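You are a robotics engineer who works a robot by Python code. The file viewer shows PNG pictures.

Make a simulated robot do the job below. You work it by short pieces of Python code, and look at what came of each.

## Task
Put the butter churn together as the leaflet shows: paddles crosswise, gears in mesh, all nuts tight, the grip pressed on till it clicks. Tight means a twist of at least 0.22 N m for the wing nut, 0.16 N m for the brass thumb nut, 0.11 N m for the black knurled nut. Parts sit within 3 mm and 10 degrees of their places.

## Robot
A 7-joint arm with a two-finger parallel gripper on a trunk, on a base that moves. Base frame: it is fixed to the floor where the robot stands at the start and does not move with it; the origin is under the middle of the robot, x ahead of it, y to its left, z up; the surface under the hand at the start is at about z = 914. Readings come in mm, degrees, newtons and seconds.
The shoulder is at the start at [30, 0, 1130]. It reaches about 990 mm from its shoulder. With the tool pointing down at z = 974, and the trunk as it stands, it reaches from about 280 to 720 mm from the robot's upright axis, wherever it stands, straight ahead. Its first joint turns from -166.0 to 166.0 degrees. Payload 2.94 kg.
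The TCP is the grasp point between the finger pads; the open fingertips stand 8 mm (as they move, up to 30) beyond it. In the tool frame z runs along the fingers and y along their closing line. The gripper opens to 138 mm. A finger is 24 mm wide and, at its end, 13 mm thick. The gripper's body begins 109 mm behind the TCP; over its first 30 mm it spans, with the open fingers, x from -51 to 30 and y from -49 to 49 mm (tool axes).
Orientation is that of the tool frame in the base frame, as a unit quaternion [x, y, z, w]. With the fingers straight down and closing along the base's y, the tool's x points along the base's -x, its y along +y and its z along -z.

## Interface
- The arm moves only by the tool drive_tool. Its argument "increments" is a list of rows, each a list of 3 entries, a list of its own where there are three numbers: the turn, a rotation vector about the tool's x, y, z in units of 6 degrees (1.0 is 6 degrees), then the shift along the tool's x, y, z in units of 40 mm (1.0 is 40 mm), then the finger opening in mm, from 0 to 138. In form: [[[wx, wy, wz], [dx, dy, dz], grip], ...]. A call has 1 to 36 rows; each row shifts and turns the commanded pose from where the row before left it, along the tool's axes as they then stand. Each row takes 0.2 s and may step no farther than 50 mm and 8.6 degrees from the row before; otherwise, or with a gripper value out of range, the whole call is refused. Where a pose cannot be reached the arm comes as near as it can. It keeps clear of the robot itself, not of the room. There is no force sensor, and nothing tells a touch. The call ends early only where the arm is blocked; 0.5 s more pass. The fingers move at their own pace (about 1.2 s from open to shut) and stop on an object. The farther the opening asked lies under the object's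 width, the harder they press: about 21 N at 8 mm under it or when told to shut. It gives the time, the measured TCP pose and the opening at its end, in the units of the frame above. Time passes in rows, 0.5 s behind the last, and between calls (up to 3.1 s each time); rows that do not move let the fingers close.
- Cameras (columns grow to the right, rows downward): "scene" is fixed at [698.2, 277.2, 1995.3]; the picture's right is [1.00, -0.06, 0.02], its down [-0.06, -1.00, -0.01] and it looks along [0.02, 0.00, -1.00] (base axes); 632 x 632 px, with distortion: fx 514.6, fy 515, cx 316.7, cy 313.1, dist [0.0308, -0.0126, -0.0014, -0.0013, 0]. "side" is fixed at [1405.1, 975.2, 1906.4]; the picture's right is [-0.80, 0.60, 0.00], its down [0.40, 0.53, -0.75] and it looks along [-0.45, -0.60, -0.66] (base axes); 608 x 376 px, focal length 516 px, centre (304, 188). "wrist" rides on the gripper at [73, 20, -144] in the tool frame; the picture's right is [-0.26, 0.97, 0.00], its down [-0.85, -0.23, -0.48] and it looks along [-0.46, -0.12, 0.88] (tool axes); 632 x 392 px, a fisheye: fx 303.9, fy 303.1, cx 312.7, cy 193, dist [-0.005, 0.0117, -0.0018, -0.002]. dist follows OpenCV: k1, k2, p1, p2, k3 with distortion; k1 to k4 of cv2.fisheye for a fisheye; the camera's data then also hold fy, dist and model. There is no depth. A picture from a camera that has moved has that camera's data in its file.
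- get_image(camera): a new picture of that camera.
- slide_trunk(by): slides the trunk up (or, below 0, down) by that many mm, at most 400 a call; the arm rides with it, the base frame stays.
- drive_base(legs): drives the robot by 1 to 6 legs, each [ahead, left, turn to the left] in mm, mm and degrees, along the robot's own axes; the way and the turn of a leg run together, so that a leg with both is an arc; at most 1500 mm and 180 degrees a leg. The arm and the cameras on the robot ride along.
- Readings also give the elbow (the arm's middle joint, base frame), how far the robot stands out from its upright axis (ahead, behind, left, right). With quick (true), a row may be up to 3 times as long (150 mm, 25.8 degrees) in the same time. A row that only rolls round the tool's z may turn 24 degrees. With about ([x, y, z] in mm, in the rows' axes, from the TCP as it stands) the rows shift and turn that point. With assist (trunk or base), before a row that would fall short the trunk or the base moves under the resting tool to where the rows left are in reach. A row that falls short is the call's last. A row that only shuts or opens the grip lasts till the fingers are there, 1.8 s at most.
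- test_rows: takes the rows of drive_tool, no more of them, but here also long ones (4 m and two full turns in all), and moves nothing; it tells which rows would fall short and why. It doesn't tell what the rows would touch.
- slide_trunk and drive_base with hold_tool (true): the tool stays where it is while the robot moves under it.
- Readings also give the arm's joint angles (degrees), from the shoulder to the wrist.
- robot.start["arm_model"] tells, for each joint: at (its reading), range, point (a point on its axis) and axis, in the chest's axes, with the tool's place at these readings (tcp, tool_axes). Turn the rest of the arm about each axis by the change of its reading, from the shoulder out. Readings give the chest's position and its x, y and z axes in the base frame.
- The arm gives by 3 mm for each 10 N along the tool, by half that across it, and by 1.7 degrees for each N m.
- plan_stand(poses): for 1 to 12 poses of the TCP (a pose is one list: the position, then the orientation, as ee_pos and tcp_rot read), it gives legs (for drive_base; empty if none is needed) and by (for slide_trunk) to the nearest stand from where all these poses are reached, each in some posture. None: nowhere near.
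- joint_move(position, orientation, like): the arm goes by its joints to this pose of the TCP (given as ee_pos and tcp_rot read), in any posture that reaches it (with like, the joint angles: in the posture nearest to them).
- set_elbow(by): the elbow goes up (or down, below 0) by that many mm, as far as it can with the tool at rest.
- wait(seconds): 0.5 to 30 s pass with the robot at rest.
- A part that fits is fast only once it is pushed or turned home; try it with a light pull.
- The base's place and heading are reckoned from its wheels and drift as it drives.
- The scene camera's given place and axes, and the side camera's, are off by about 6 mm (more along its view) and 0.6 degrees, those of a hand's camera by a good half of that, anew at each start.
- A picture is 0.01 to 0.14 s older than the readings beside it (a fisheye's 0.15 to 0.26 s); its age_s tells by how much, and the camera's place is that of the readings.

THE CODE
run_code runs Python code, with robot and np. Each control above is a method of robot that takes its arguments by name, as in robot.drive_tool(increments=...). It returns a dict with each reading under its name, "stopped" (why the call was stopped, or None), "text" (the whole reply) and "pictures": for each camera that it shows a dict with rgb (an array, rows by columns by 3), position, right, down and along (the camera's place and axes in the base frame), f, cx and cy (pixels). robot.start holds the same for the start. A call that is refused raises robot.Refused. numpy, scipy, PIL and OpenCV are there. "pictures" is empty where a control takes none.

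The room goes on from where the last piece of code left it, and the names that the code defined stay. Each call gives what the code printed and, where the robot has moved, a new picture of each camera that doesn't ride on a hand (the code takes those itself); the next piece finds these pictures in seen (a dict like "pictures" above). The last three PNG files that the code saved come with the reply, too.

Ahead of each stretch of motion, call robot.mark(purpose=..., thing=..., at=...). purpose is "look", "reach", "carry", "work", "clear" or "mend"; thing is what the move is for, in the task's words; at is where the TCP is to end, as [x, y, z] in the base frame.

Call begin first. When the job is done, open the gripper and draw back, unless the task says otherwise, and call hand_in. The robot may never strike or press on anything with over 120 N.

Request:
begin()

```text
The code runs in /workdir/runs/start0.
clock: 0.0
ee_pos: [420.9, 94.7, 1291.8]
tcp_rot: [0.0, 1.0, 0.0, 0.0]
finger_gap: 138.1
joint angles: [-30.4, 4.3, -18.3, 78.7, 1.4, 97.2, 12.3]
elbow: [89.0, 22.1, 1485.6]
trunk travel left (down, up): [-350.0, 104.0]
robot x, y, heading: [1.5, -0.5, -0.1]
stands out: [473.0, 283.0, 283.0, 283.0]
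chest position: [-0.6, 1.6, 1129.5]
chest axes: [[1.0, 0.0, 0.0], [0.0, 1.0, 0.0], [0.0, 0.0, 1.0]]
at 0 s; pictures: scene, side
```

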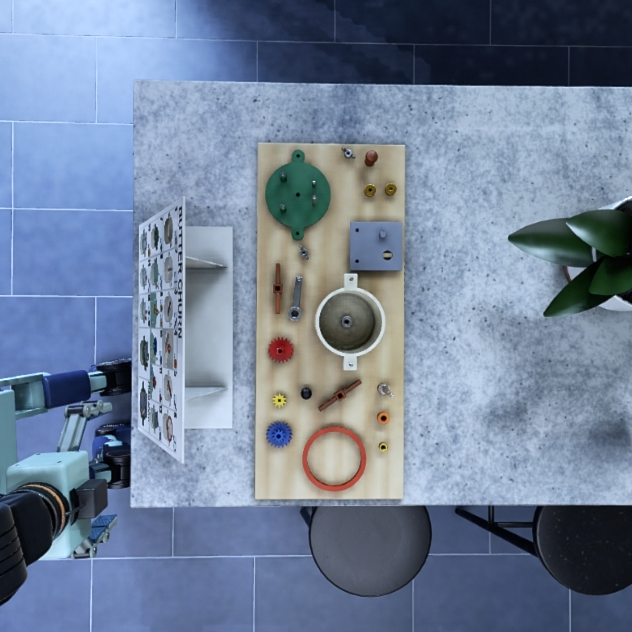

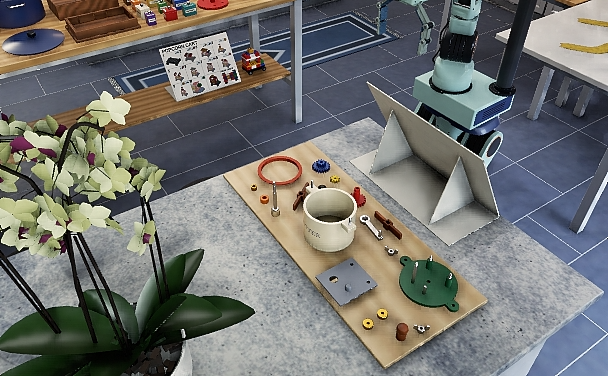

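```python
import cv2, json
from PIL import Image
print(robot.start.keys())
print(robot.start['text'])
for k,v in robot.start.items():
    if k not in('pictures','text'): print(k,v)
P={}
for c in ['scene','side','wrist']:
    r=robot.get_image(camera=c)
    p=r['pictures'][c]; P[c]=p
    print(c,{k:v for k,v in p.items() if k!='rgb'})
def save(a,name,s=1):
    im=Image.fromarray(np.ascontiguousarray(a).astype(np.uint8))
    if s!=1: im=im.resize((int(im.width*s),int(im.height*s)),Image.BICUBIC)
    im.save(name)
save(P['wrist']['rgb'],'w.png',2)
save(P['scene']['rgb'][130:510,120:420],'s.png',3.5)
save(P['side']['rgb'][70:376,200:520],'d.png',4)
```

```text
dict_keys(['stopped', 'text', 'clock', 'ee_pos', 'tcp_rot', 'finger_gap', 'joint angles', 'elbow', 'trunk travel left (down, up)', 'robot x, y, heading', 'stands out', 'chest position', 'chest axes', 'pictures', 'arm_model'])
clock: 0.0
ee_pos: [420.9, 94.7, 1291.8]
tcp_rot: [0.0, 1.0, 0.0, 0.0]
finger_gap: 138.1
joint angles: [-30.4, 4.3, -18.3, 78.7, 1.4, 97.2, 12.3]
elbow: [89.0, 22.1, 1485.6]
trunk travel left (down, up): [-350.0, 104.0]
robot x, y, heading: [1.5, -0.5, -0.1]
stands out: [473.0, 283.0, 283.0, 283.0]
chest position: [-0.6, 1.6, 1129.5]
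chest axes: [[1.0, 0.0, 0.0], [0.0, 1.0, 0.0], [0.0, 0.0, 1.0]]
stopped None
clock 0.0
ee_pos [420.9, 94.7, 1291.8]
tcp_rot [0.0, 1.0, 0.0, 0.0]
finger_gap 138.1
joint angles [-30.4, 4.3, -18.3, 78.7, 1.4, 97.2, 12.3]
elbow [89.0, 22.1, 1485.6]
trunk travel left (down, up) [-350.0, 104.0]
robot x, y, heading [1.5, -0.5, -0.1]
stands out [473.0, 283.0, 283.0, 283.0]
chest position [-0.6, 1.6, 1129.5]
chest axes [[1.0, 0.0, 0.0], [0.0, 1.0, 0.0], [0.0, 0.0, 1.0]]
arm_model {'at': [-30.43, 4.34, -18.33, 78.68, 1.37, 97.19, 12.31], 'range': [[-164.0, 164.0], [-84.0, 118.0], [-147.0, 147.0], [2.0, 147.0], [-164.0, 164.0], [-115.0, 115.0], [-172.0, 172.0]], 'point': [[30.0, 0.0, -140.0], [30.0, 0.0, 0.0], [37.1, 4.1, 107.7], [86.9, 20.9, 356.5], [191.1, 44.5, 404.5], [421.8, 94.9, 434.3], [421.8, 94.9, 364.3]], 'axis': [[0.0, 0.0, -1.0], [-0.5065, 0.8622, 0.0], [0.0653, 0.0384, 0.9971], [-0.2104, 0.9773, -0.0238], [0.9693, 0.2117, 0.1252], [-0.2133, 0.977, -0.0001], [0.0001, -0.0001, -1.0]], 'slides': [False, False, False, False, False, False, False], 'tcp': [421.8, 94.9, 162.3], 'tool_axes': [[-1.0, -0.0001, -0.0001], [-0.0001, 1.0, -0.0001], [0.0001, -0.0001, -1.0]]}
scene {'position': array([ 698.2,  277.2, 1995.3]), 'right': array([ 0.9979, -0.0618,  0.0197]), 'down': array([-0.0617, -0.9981, -0.0057]), 'along': array([ 0.02  ,  0.0044, -0.9998]), 'f': 514.6, 'cx': 316.7, 'cy': 313.1, 'fy': 515.0, 'dist': array([ 0.0308, -0.0126, -0.0014, -0.0013,  0.    ]), 'model': 'radial', 'age_s': 0.072}
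side {'position': array([1405.1,  975.2, 1906.4]), 'right': array([-0.7977,  0.6031,  0.    ]), 'down': array([ 0.3979,  0.5263, -0.7514]), 'along': array([-0.4532, -0.5994, -0.6598]), 'f': 516.5, 'cx': 304.0, 'cy': 188.0, 'age_s': 0.129}
wrist {'position': array([ 349.1,  113.1, 1435.6]), 'right': array([ 2.619e-01,  9.651e-01, -2.000e-04]), 'down': array([ 0.849 , -0.2303,  0.4755]), 'along': array([ 0.4589, -0.1247, -0.8797]), 'f': 303.9, 'cx': 312.7, 'cy': 193.0, 'fy': 303.1, 'dist': array([-0.005 ,  0.0117, -0.0018, -0.002 ]), 'model': 'fisheye', 'age_s': 0.224}
at 0 s; pictures: w.png, s.png, d.png
```

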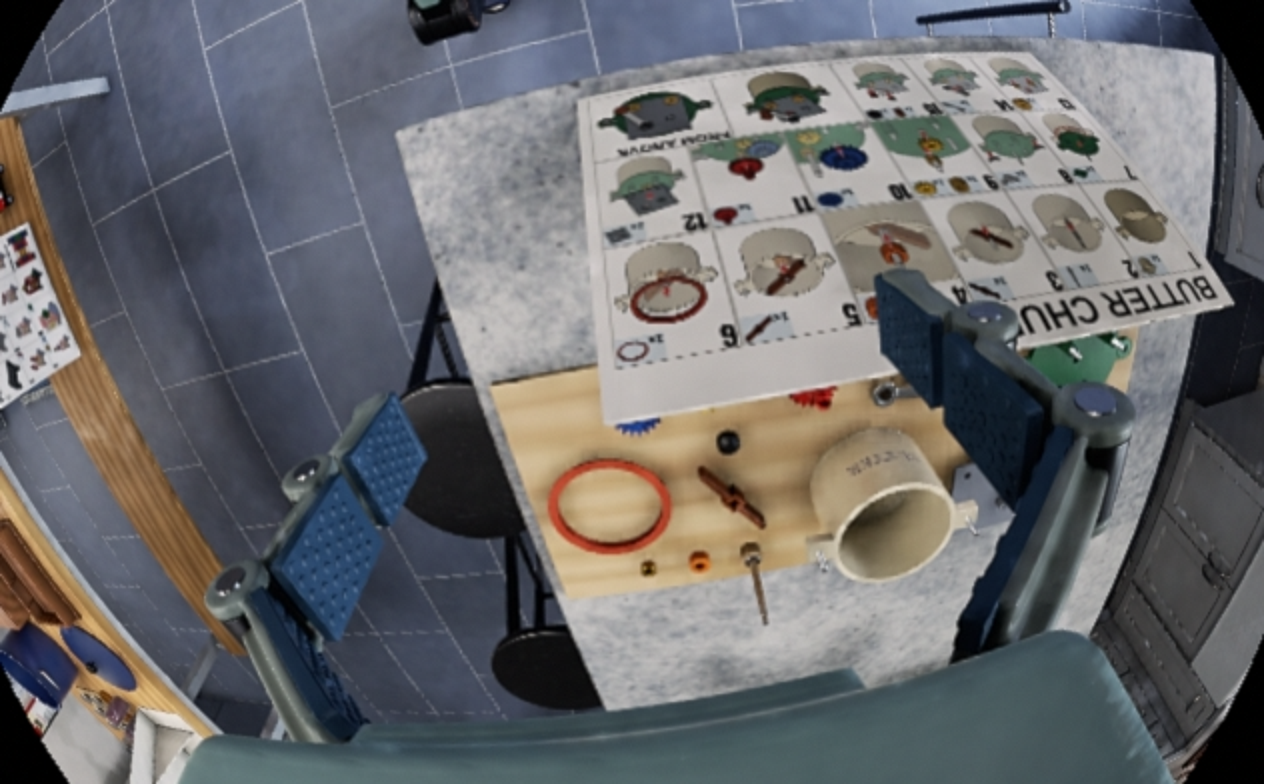

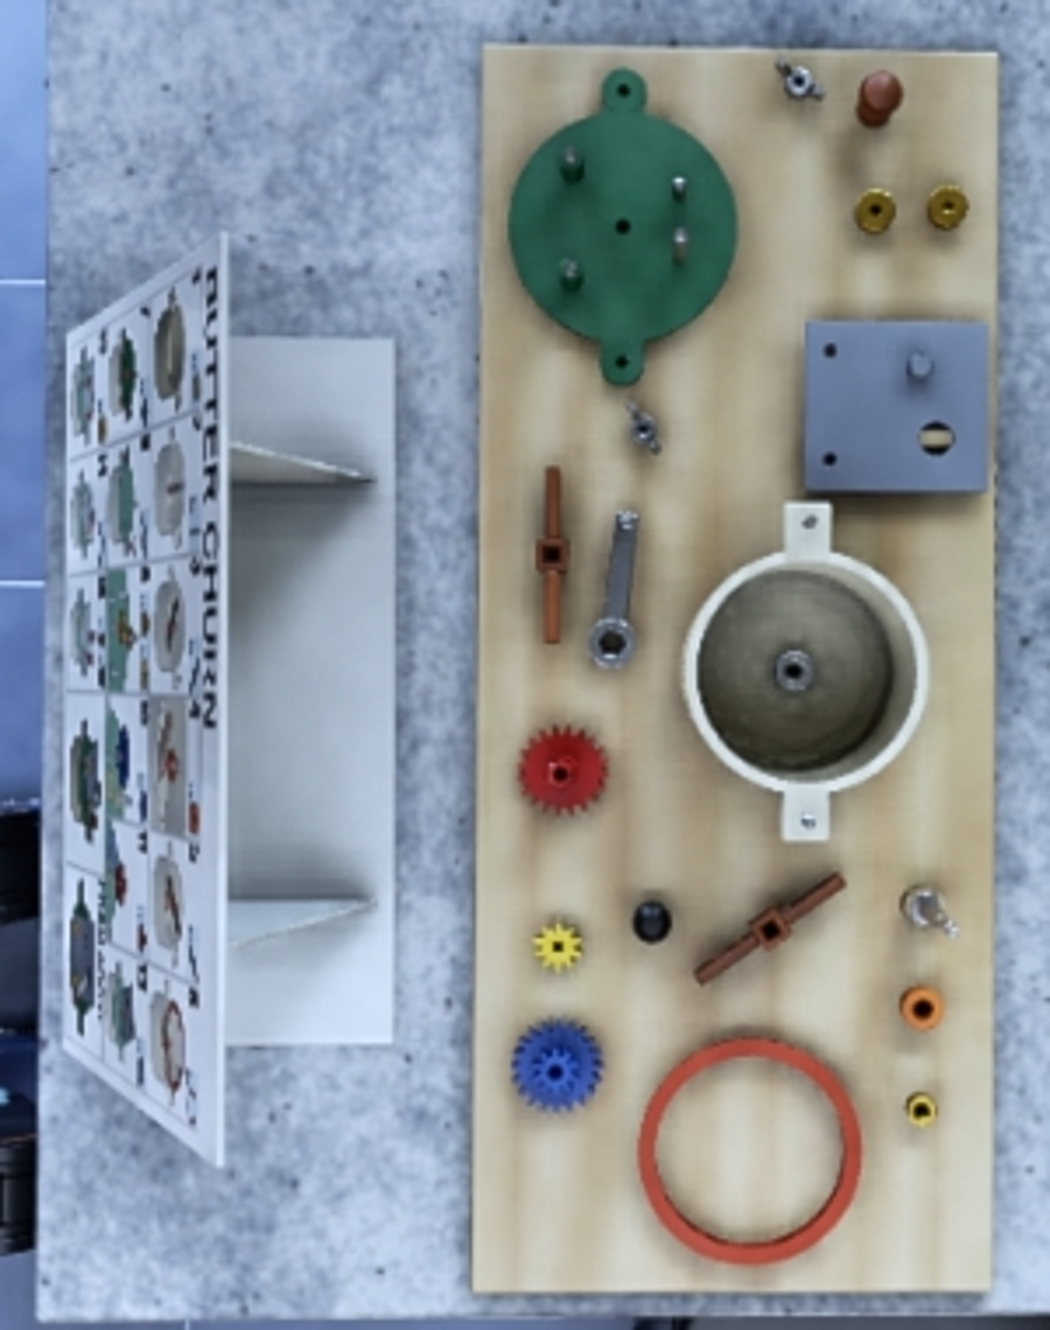

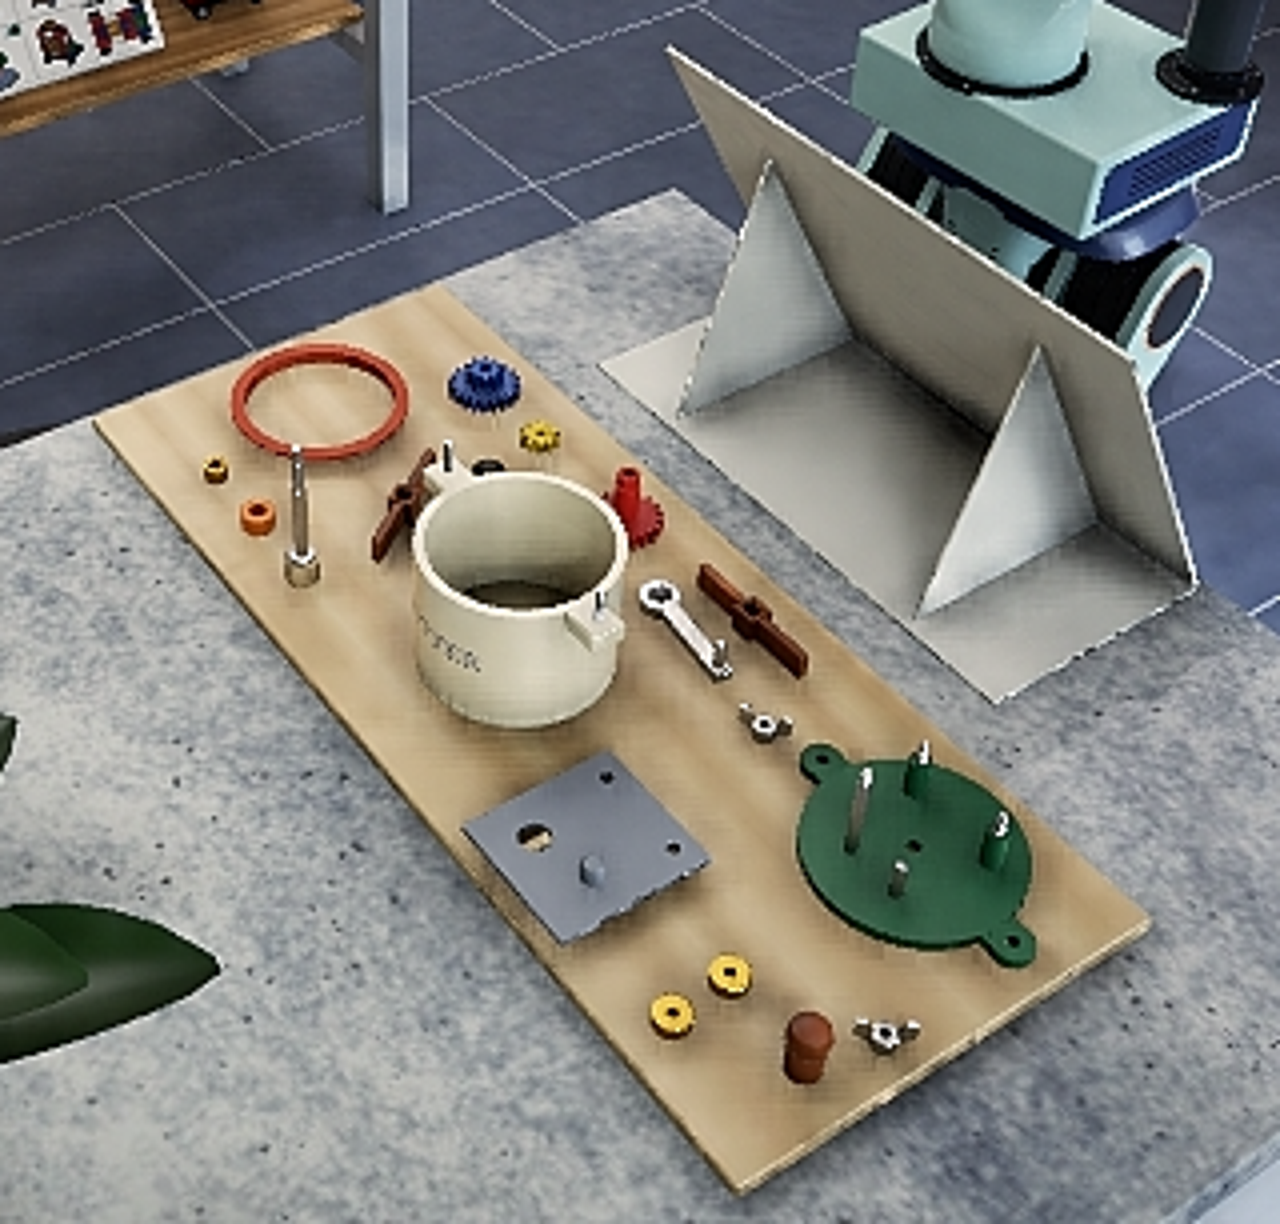

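```python
from scipy.spatial.transform import Rotation as Rot
from scipy.optimize import least_squares
def camR(p):
    M=np.array([p['right'],p['down'],p['along']],float)
    U,S,Vt=np.linalg.svd(M); return U@Vt
def proj(p,X):
    X=np.asarray(X,float); sh=X.shape[:-1]
    c=(X.reshape(-1,3)-p['position'])@camR(p).T
    f=p['f']; fy=p.get('fy',f); m=p.get('model')
    if m=='fisheye':
        r=np.hypot(c[:,0],c[:,1]); th=np.arctan2(r,c[:,2]); k=p['dist']
        td=th*(1+k[0]*th**2+k[1]*th**4+k[2]*th**6+k[3]*th**8)
        x=c[:,0]/np.maximum(r,1e-9)*td; y=c[:,1]/np.maximum(r,1e-9)*td
    else:
        x=c[:,0]/c[:,2]; y=c[:,1]/c[:,2]
        if m=='radial':
            k1,k2,p1,p2,k3=p['dist']; r2=x*x+y*y; d=1+k1*r2+k2*r2**2+k3*r2**3
            x,y=x*d+2*p1*x*y+p2*(r2+2*x*x), y*d+p1*(r2+2*y*y)+2*p2*x*y
    return np.stack([f*x+p['cx'],fy*y+p['cy']],-1).reshape(*sh,2)
def ray(p,uv):
    uv=np.asarray(uv,float); sh=uv.shape[:-1]; uv=uv.reshape(-1,2)
    f=p['f']; fy=p.get('fy',f); m=p.get('model')
    x=(uv[:,0]-p['cx'])/f; y=(uv[:,1]-p['cy'])/fy
    if m=='fisheye':
        td=np.hypot(x,y); th=td.copy(); k=p['dist']
        for i in range(20): th=td/(1+k[0]*th**2+k[1]*th**4+k[2]*th**6+k[3]*th**8)
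        s=np.sin(th)/np.maximum(td,1e-9); d=np.stack([x*s,y*s,np.cos(th)],-1)
    else:
        if m=='radial':
            k1,k2,p1,p2,k3=p['dist']; x0,y0=x.copy(),y.copy()
            for i in range(20):
                r2=x*x+y*y; dd=1+k1*r2+k2*r2**2+k3*r2**3
                x,y=(x0-2*p1*x*y-p2*(r2+2*x*x))/dd,(y0-p1*(r2+2*y*y)-2*p2*x*y)/dd
        d=np.stack([x,y,np.ones_like(x)],-1); d/=np.linalg.norm(d,axis=1)[:,None]
    return (d@camR(p)).reshape(*sh,3)
def onz(p,uv,z):
    d=ray(p,uv); t=(z-p['position'][2])/d[...,2]
    return p['position']+d*t[...,None]
def tri(obs):
    A=np.zeros((3,3)); b=np.zeros(3)
    for p,uv in obs:
        d=ray(p,uv); M=np.eye(3)-np.outer(d,d); A+=M; b+=M@p['position']
    X=np.linalg.solve(A,b)
    return X,[np.round(proj(p,X)-uv,1) for p,uv in obs]
def warp(p,X,interp=cv2.INTER_CUBIC):
    uv=proj(p,X).astype(np.float32)
    return cv2.remap(p['rgb'],uv[...,0],uv[...,1],interp)
sc,sd,w0=P['scene'],P['side'],P['wrist']
S=lambda x,y:np.array([120+(x+.5)/3.5-.5,130+(y+.5)/3.5-.5])
D=lambda x,y:np.array([200+(x+.5)/4-.5,70+(y+.5)/4-.5])
W=lambda x,y:np.array([(x+.5)/2-.5,(y+.5)/2-.5])
TL,e=tri([(sc,S(226,232)),(sd,D(1131,356)),(w0,W(1234,304))]);print(TL,e)
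TR,e=tri([(sc,S(221,1167)),(sd,D(668,46)),(w0,W(604,424))]);print(TR,e)
BL,e=tri([(sc,S(68,331)),(sd,D(1196,580)),(w0,W(1030,52))]);print(BL,e)
BR,e=tri([(sc,S(63,1045)),(w0,W(578,99))]);print(BR,e)
for a,b in [(S(484,45),D(1150,918)),(S(997,53),D(738,1186)),(S(473,1291),D(440,285)),(S(991,1291),D(95,420))]:
    print(tri([(sc,a),(sd,b)]))
u,v=np.meshgrid(np.linspace(0,1,1600),np.linspace(0,1,1000))
X=(TL*(1-u[...,None])+TR*u[...,None])*(1-v[...,None])+(BL*(1-u[...,None])+BR*u[...,None])*v[...,None]
save(warp(w0,X),'l1.png'); save(warp(sc,X),'l2.png')
```

```text
[ 521.97729432  478.53381033 1183.66430422] [array([ 1.8, -1.6]), array([-0.4, -1.3]), array([-0.9, -2.2])]
[ 495.07207491   61.45723931 1183.68678966] [array([ 2.2, -1. ]), array([ 0.2, -0.9]), array([-0.9, -2.3])]
[371.33429306 488.69494668 925.35529058] [array([ 2.3, -1.2]), array([ 0.3, -1. ]), array([-1.2, -1.5])]
[348.89925403  75.11130638 956.90608278] [array([-0. , -0.1]), array([-0.1,  0.1])]
(array([619.05131881, 645.7098211 , 913.18706612]), [array([-0.1, -0.1]), array([-0.2,  0. ])])
(array([927.68690359, 624.1207935 , 909.97485531]), [array([0.3, 0.3]), array([0.4, 0. ])])
(array([568.94539174, -96.92924974, 915.54064552]), [array([0.8, 0.7]), array([0.7, 0.1])])
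(array([ 878.14979024, -119.38355325,  913.11967716]), [array([0.9, 0.8]), array([0.7, 0.3])])
at 0 s; pictures: l1.png, l2.png
```

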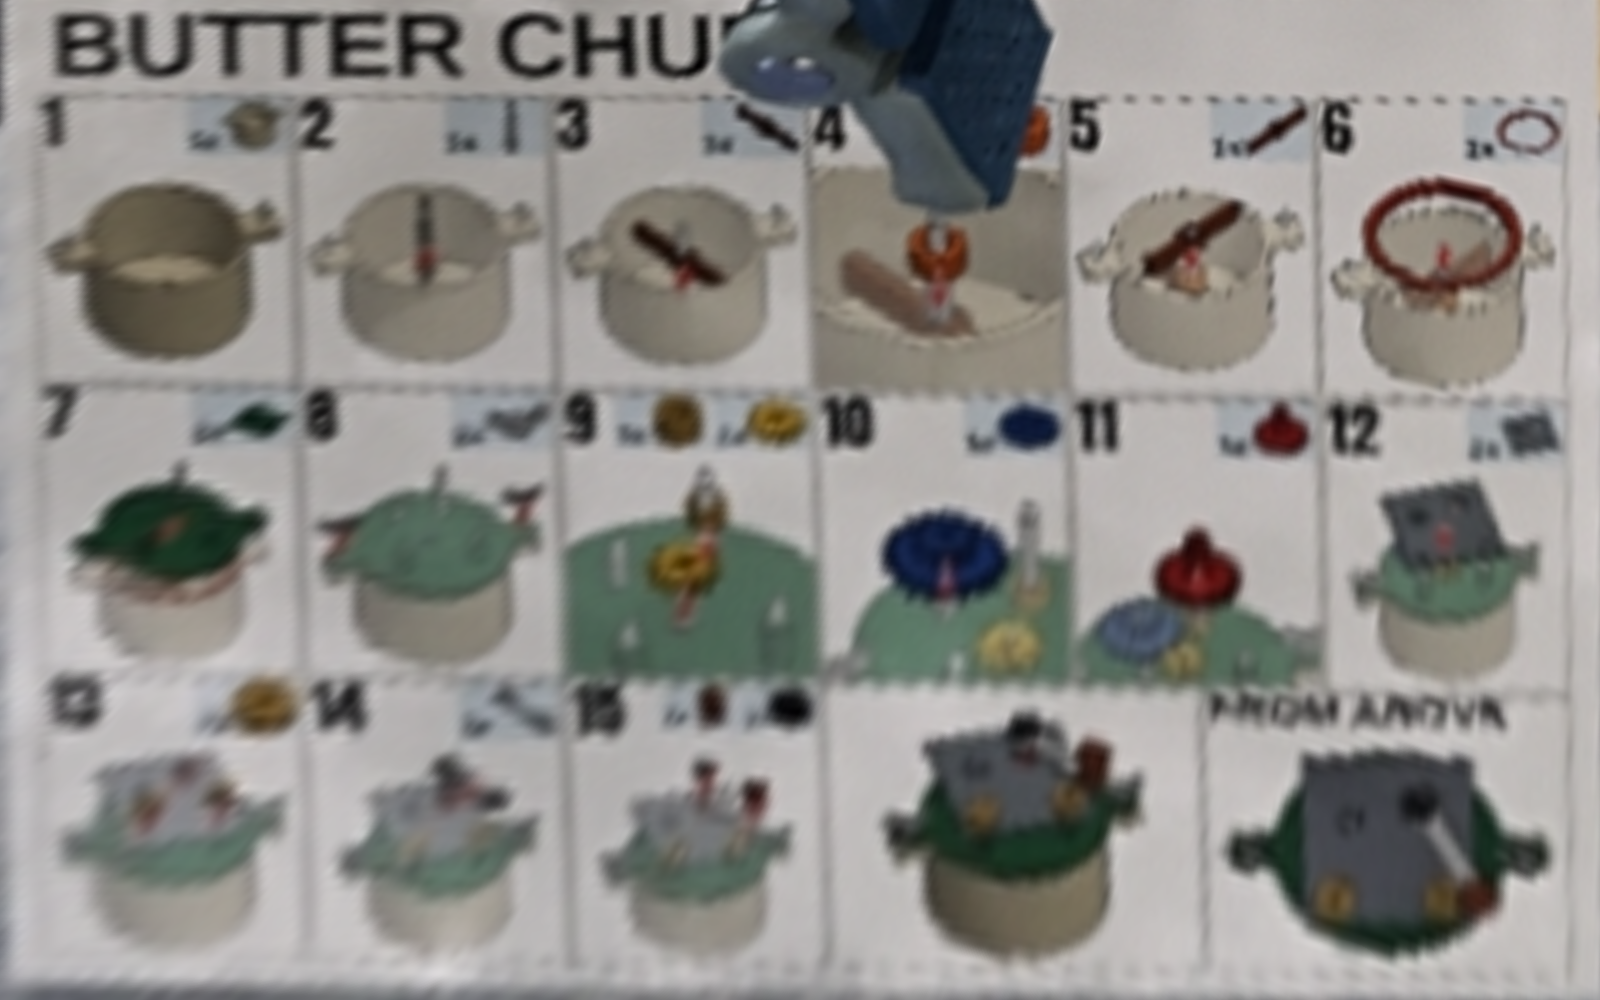

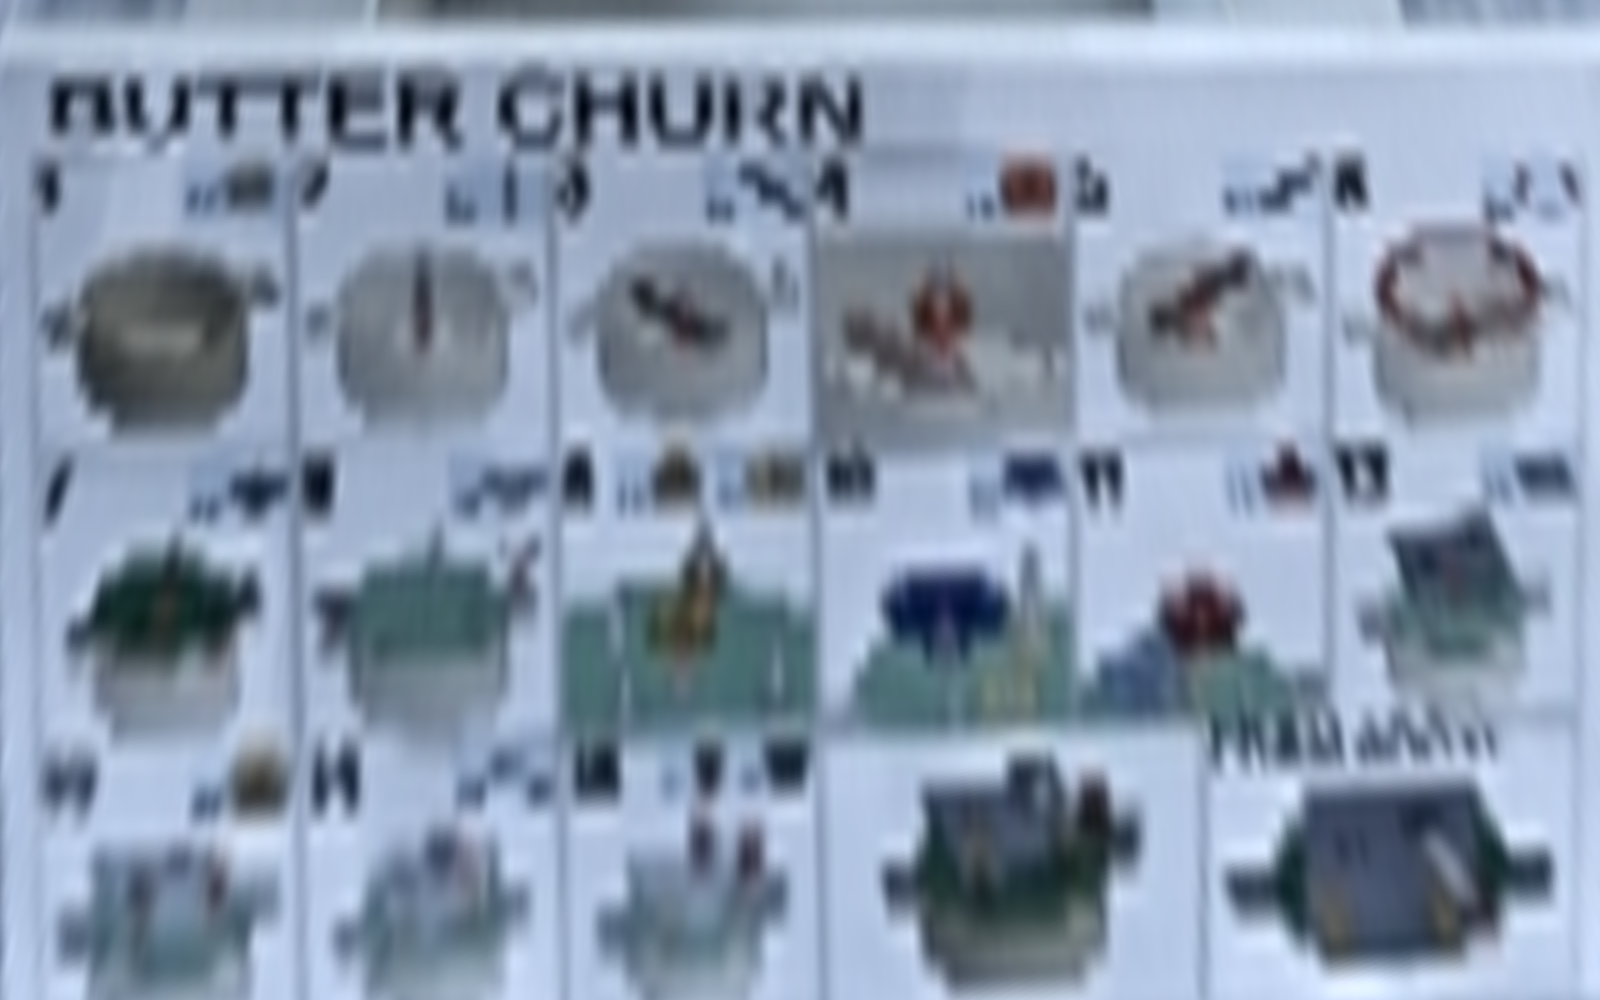

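```python
np.set_printoptions(suppress=True,precision=1,linewidth=160)
print('table',onz(sc,[[135,80],[131,505],[631,87],[631,505]],906))
print('table side',onz(sd,[[604,293],[368,117],[509,375]],906))
print('table wrist',onz(w0,[W(397,131),W(1214,54),W(606,708)],906))
print('stool',onz(sc,[[370,535],[309,535],[370,597]],650))
pts={'crock':((792,670),(520,650),930),'shaft':((922,908),(302,572),925),'orange':((922,1008),(258,511),930),'bush':((921,1110),(215,465),928),'lid':((623,227),(915,846),922),'knob':((880,92),(808,1030),955),'brass1':((875,210),(729,972),925),'brass2':((948,206),(672,1012),925),'red':((561,774),(628,473),955),'yellow':((558,946),(539,434),922),'blue':((555,1072),(486,366),930),'studR':((808,822),(447,442),0),'studL':((810,522),(602,595),0),'shafttop':((952,930),(296,448),0)}
for k,(a,b,z) in pts.items(): print(k,*tri([(sc,S(*a)),(sd,D(*b))]))
q=[0,1,0,0]
for ps in [[[760,260,1050]],[[850,100,940]],[[890,530,930]],[[760,260,1150],[760,260,960]]]:
    try: print(ps,robot.plan_stand(poses=[p+q for p in ps])['text'])
    except Exception as e: print(e)
save(sd['rgb'],'d.png',2.5); save(sc['rgb'],'s.png',2)
save(w0['rgb'][:120,150:632],'w.png',3)
```

```text
table [[ 372.1  789.8  906. ]
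 [ 309.5  -93.2  906. ]
 [1415.8  718.3  906. ]
 [1360.  -165.2  906. ]]
table side [[376.3 800.2 906. ]
 [314.4 -98.  906. ]
 [733.4 793.3 906. ]]
table wrist [[ 323.4  -90.1  906. ]
 [ 379.   813.9  906. ]
 [1184.9 -146.9  906. ]]
stool [[ 828.3 -301.9  650. ]
 [ 669.9 -290.7  650. ]
 [ 818.2 -460.7  650. ]]
crock [780.  261.2 920.4] [array([0.2, 0.1]), array([0.2, 0. ])]
shaft [850.3 113.1 918.1] [array([0.7, 0.6]), array([0.7, 0.2])]
orange [845.8  55.  929.7] [array([1.2, 1. ]), array([1.1, 0.3])]
bush [842.   -5.8 928. ] [array([1.3, 1.2]), array([1.2, 0.3])]
lid [695.4 530.6 922.2] [array([-0., -0.]), array([-0., -0.])]
knob [850.8 593.5 946.2] [array([0.5, 0.5]), array([0.7, 0. ])]
brass1 [846.6 530.6 924.3] [array([0.5, 0.4]), array([0.6, 0. ])]
brass2 [890.2 530.6 924. ] [array([0.4, 0.4]), array([0.5, 0.1])]
red [642.2 210.  966.7] [array([0.7, 0.6]), array([0.7, 0.1])]
yellow [632.5 105.5 926.3] [array([0.9, 0.8]), array([0.9, 0.1])]
blue [627.3  35.5 943.2] [array([0.8, 0.8]), array([0.8, 0.1])]
studR [ 776.2  180.3 1042.9] [array([1.3, 1.2]), array([1.2, 0.2])]
studL [ 786.   340.6 1037.3] [array([0.4, 0.3]), array([0.4, 0. ])]
shafttop [ 850.7  116.6 1032.4] [array([1.4, 1.2]), array([1.3, 0.3])]
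[[760, 260, 1050]] legs: [[150.0, -75.0, 0.0]]
by: 100.0
[[850, 100, 940]] legs: [[375.0, -300.0, 0.0]]
by: 0.0
[[890, 530, 930]] legs: [[675.0, 1050.0, 0.0]]
by: 0.0
[[760, 260, 1150], [760, 260, 960]] legs: [[375.0, -225.0, 0.0], [0.0, 0.0, 90.0]]
by: 100.0
at 0 s; pictures: scene, side, d.png, s.png, w.png
```

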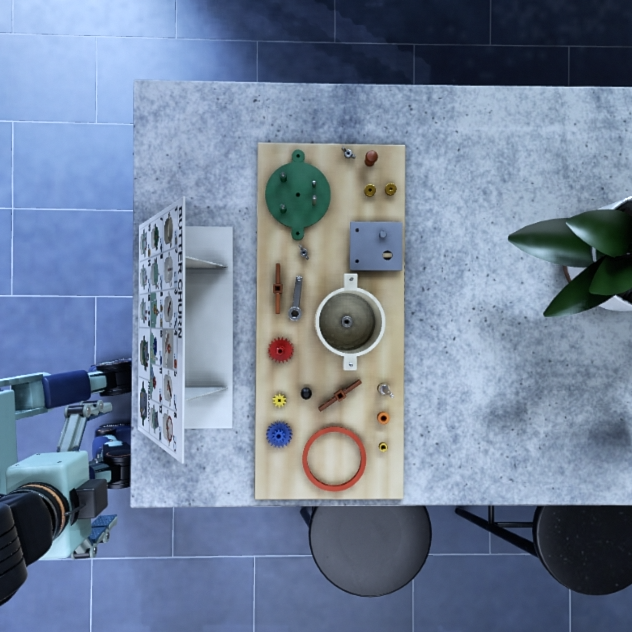

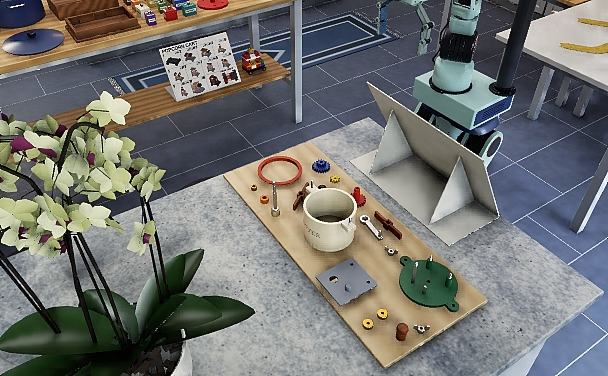

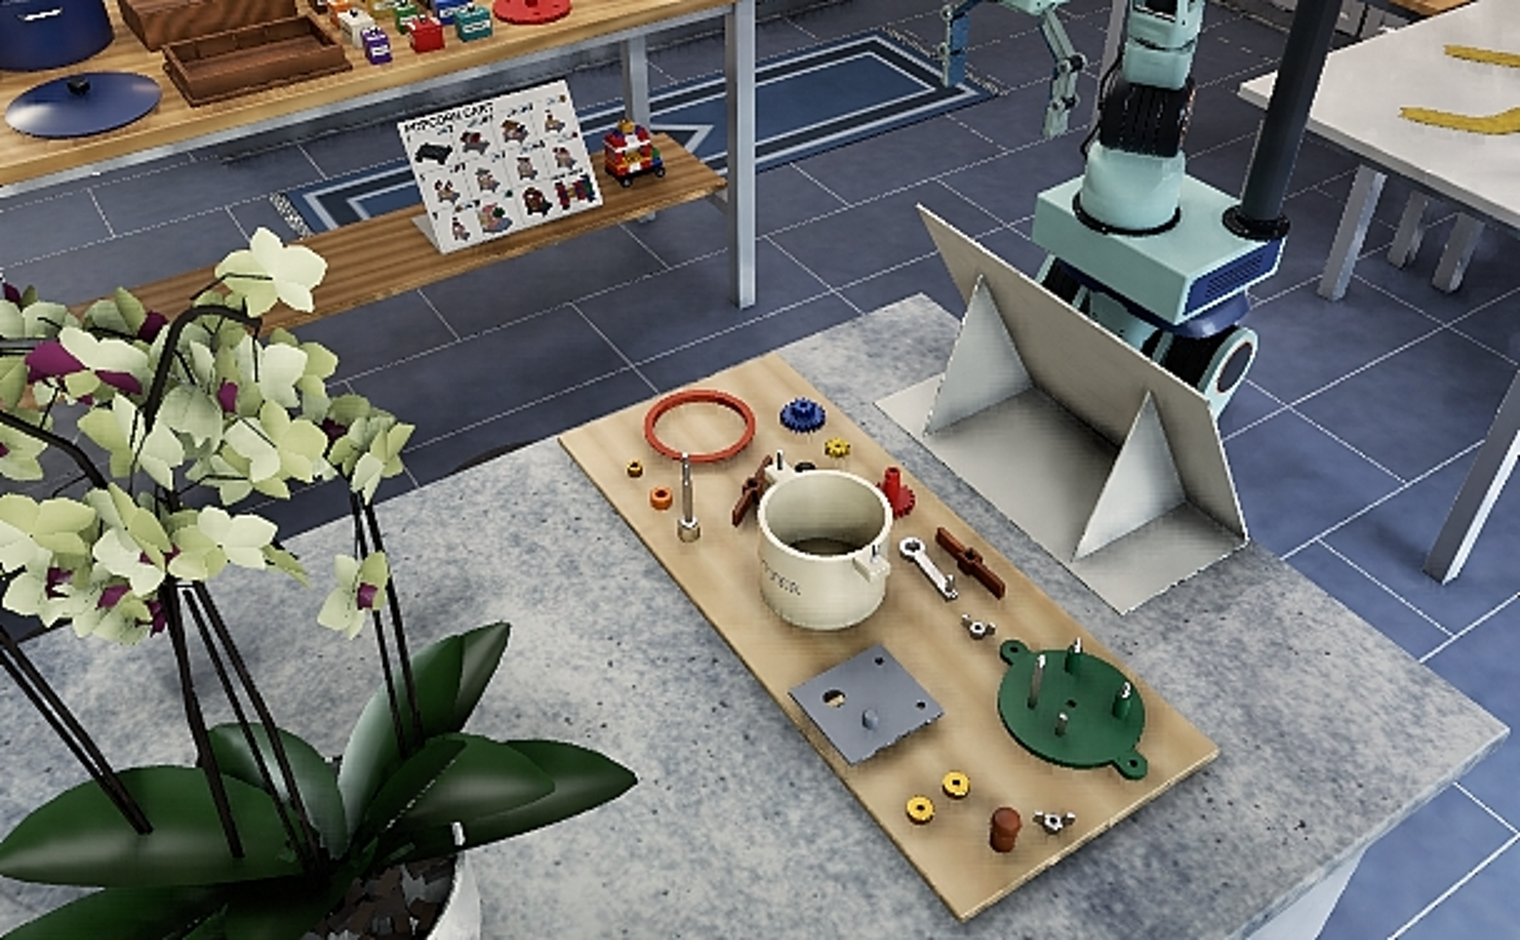

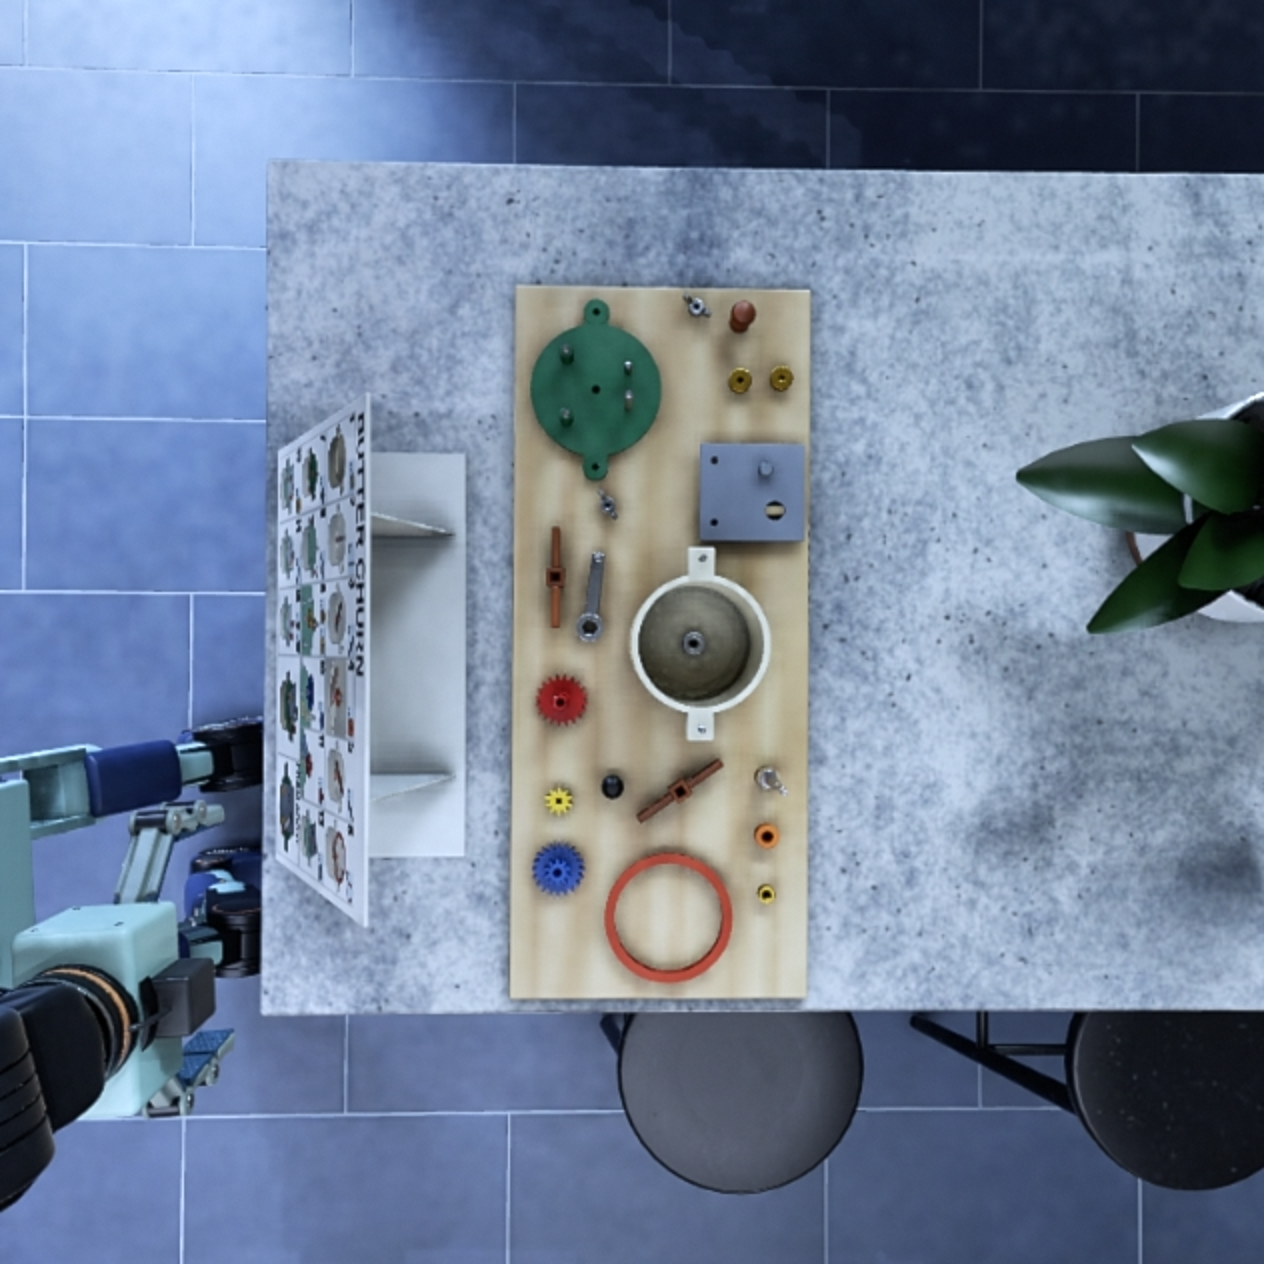

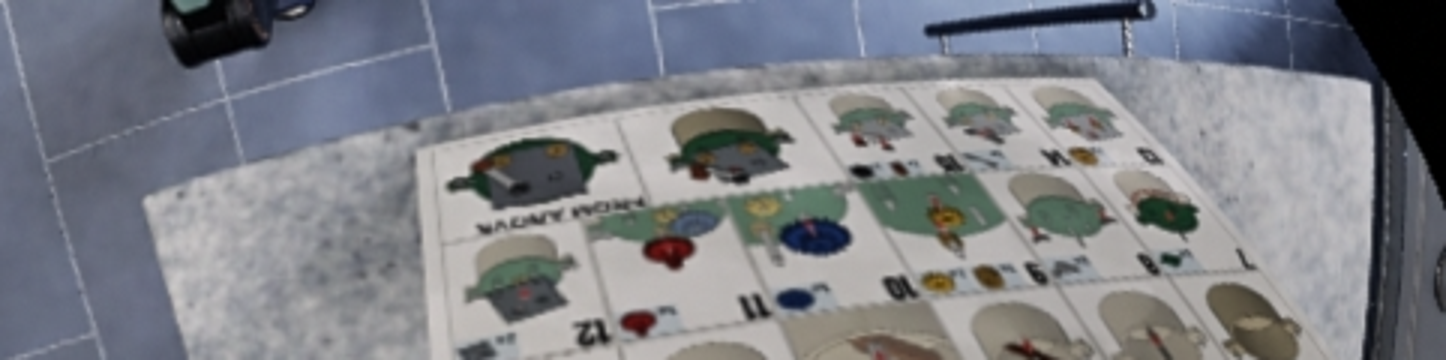

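```python
def crop(p,x0,y0,x1,y1,s,lines=[],pts=[],gamma=1):
    a=p['rgb'][y0:y1,x0:x1]
    if gamma!=1: a=(255*(a/255.)**gamma).astype(np.uint8)
    a=cv2.resize(a,None,fx=s,fy=s,interpolation=cv2.INTER_CUBIC)
    for L in lines:
        col=(255,0,255)
        if isinstance(L,tuple): L,col=L
        uv=(proj(p,L)-[x0,y0]+.5)*s-.5
        cv2.polylines(a,[np.round(uv*16).astype(np.int32)],False,col,1,cv2.LINE_AA,4)
    for X in pts:
        uv=(proj(p,X)-[x0,y0]+.5)*s-.5
        cv2.drawMarker(a,tuple(np.round(uv).astype(int).tolist()),(0,255,0),cv2.MARKER_CROSS,9,1)
    return a
def circ(c,r,n=72):
    t=np.linspace(0,2*np.pi,n+1); return np.array(c,float)+r*np.stack([np.cos(t),np.sin(t),0*t],-1)
L=[circ([0,0,0],283),(circ([0,0,500],150),(255,255,0)),(circ([0,0,950],150),(0,255,255)),np.array([[0,0,0],[0,0,1130]])]
save(crop(sc,0,280,200,600,4,L,gamma=.7),'s.png'); save(crop(sd,380,0,608,220,5,L,gamma=.7),'d.png'); save(crop(w0,100,0,632,120,3,L,gamma=.7),'w.png')
for z in [100,300,500,700,850]: print(z,onz(w0,[W(445,40),W(920,18),W(1068,7),W(930,35),W(1052,35)],z).round(0).tolist())
for xy in [(780,261),(786,341),(776,180),(850,113),(845,55),(695,530),(850,593),(890,530),(850,410),(640,210),(650,330),(700,420)]:
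    for z in [940,1100]:
        try: print(xy,z,robot.plan_stand(poses=[[xy[0],xy[1],z]+q])['text'].replace('\n',' '))
        except Exception as e: print(e)
```

```text
100 [[128.0, -229.0, 100.0], [313.0, 802.0, 100.0], [303.0, 1254.0, 100.0], [355.0, 820.0, 100.0], [375.0, 1183.0, 100.0]]
300 [[161.0, -177.0, 300.0], [319.0, 699.0, 300.0], [310.0, 1083.0, 300.0], [354.0, 714.0, 300.0], [371.0, 1023.0, 300.0]]
500 [[194.0, -126.0, 500.0], [324.0, 596.0, 500.0], [317.0, 912.0, 500.0], [353.0, 608.0, 500.0], [367.0, 863.0, 500.0]]
700 [[227.0, -75.0, 700.0], [329.0, 493.0, 700.0], [324.0, 741.0, 700.0], [352.0, 502.0, 700.0], [363.0, 703.0, 700.0]]
850 [[252.0, -37.0, 850.0], [333.0, 415.0, 850.0], [329.0, 613.0, 850.0], [352.0, 423.0, 850.0], [360.0, 582.0, 850.0]]
(780, 261) 940 legs: [[375.0, -300.0, 0.0]] by: 100.0
(780, 261) 1100 legs: [[375.0, -225.0, 0.0], [0.0, 0.0, 90.0]] by: 100.0
(786, 341) 940 legs: None by: None
(786, 341) 1100 legs: None by: None
(776, 180) 940 legs: [[375.0, -300.0, 0.0]] by: 0.0
(776, 180) 1100 legs: [[375.0, -300.0, 0.0]] by: 100.0
(850, 113) 940 legs: [[375.0, -300.0, 0.0]] by: 0.0
(850, 113) 1100 legs: [[375.0, -300.0, 0.0]] by: 100.0
(845, 55) 940 legs: [[375.0, -300.0, 0.0]] by: 0.0
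(845, 55) 1100 legs: [[375.0, -300.0, 0.0]] by: 100.0
(695, 530) 940 legs: [[525.0, 1050.0, 0.0]] by: 0.0
(695, 530) 1100 legs: [[525.0, 1050.0, 0.0]] by: 100.0
(850, 593) 940 legs: [[525.0, 1050.0, 0.0]] by: 0.0
(850, 593) 1100 legs: [[600.0, 1050.0, 0.0]] by: 0.0
(890, 530) 940 legs: [[675.0, 1050.0, 0.0]] by: 0.0
(890, 530) 1100 legs: [[675.0, 1050.0, 0.0]] by: 100.0
(850, 410) 940 legs: None by: None
(850, 410) 1100 legs: None by: None
(640, 210) 940 legs: [[75.0, 75.0, 0.0]] by: 0.0
(640, 210) 1100 legs: [[75.0, 75.0, 0.0]] by: 100.0
(650, 330) 940 legs: [[75.0, 75.0, 0.0]] by: 0.0
(650, 330) 1100 legs: [[75.0, 75.0, 0.0]] by: 100.0
(700, 420) 940 legs: [[0.0, 375.0, 0.0]] by: 0.0
(700, 420) 1100 legs: None by: None
at 0 s; pictures: scene, side, s.png, d.png, w.png
```

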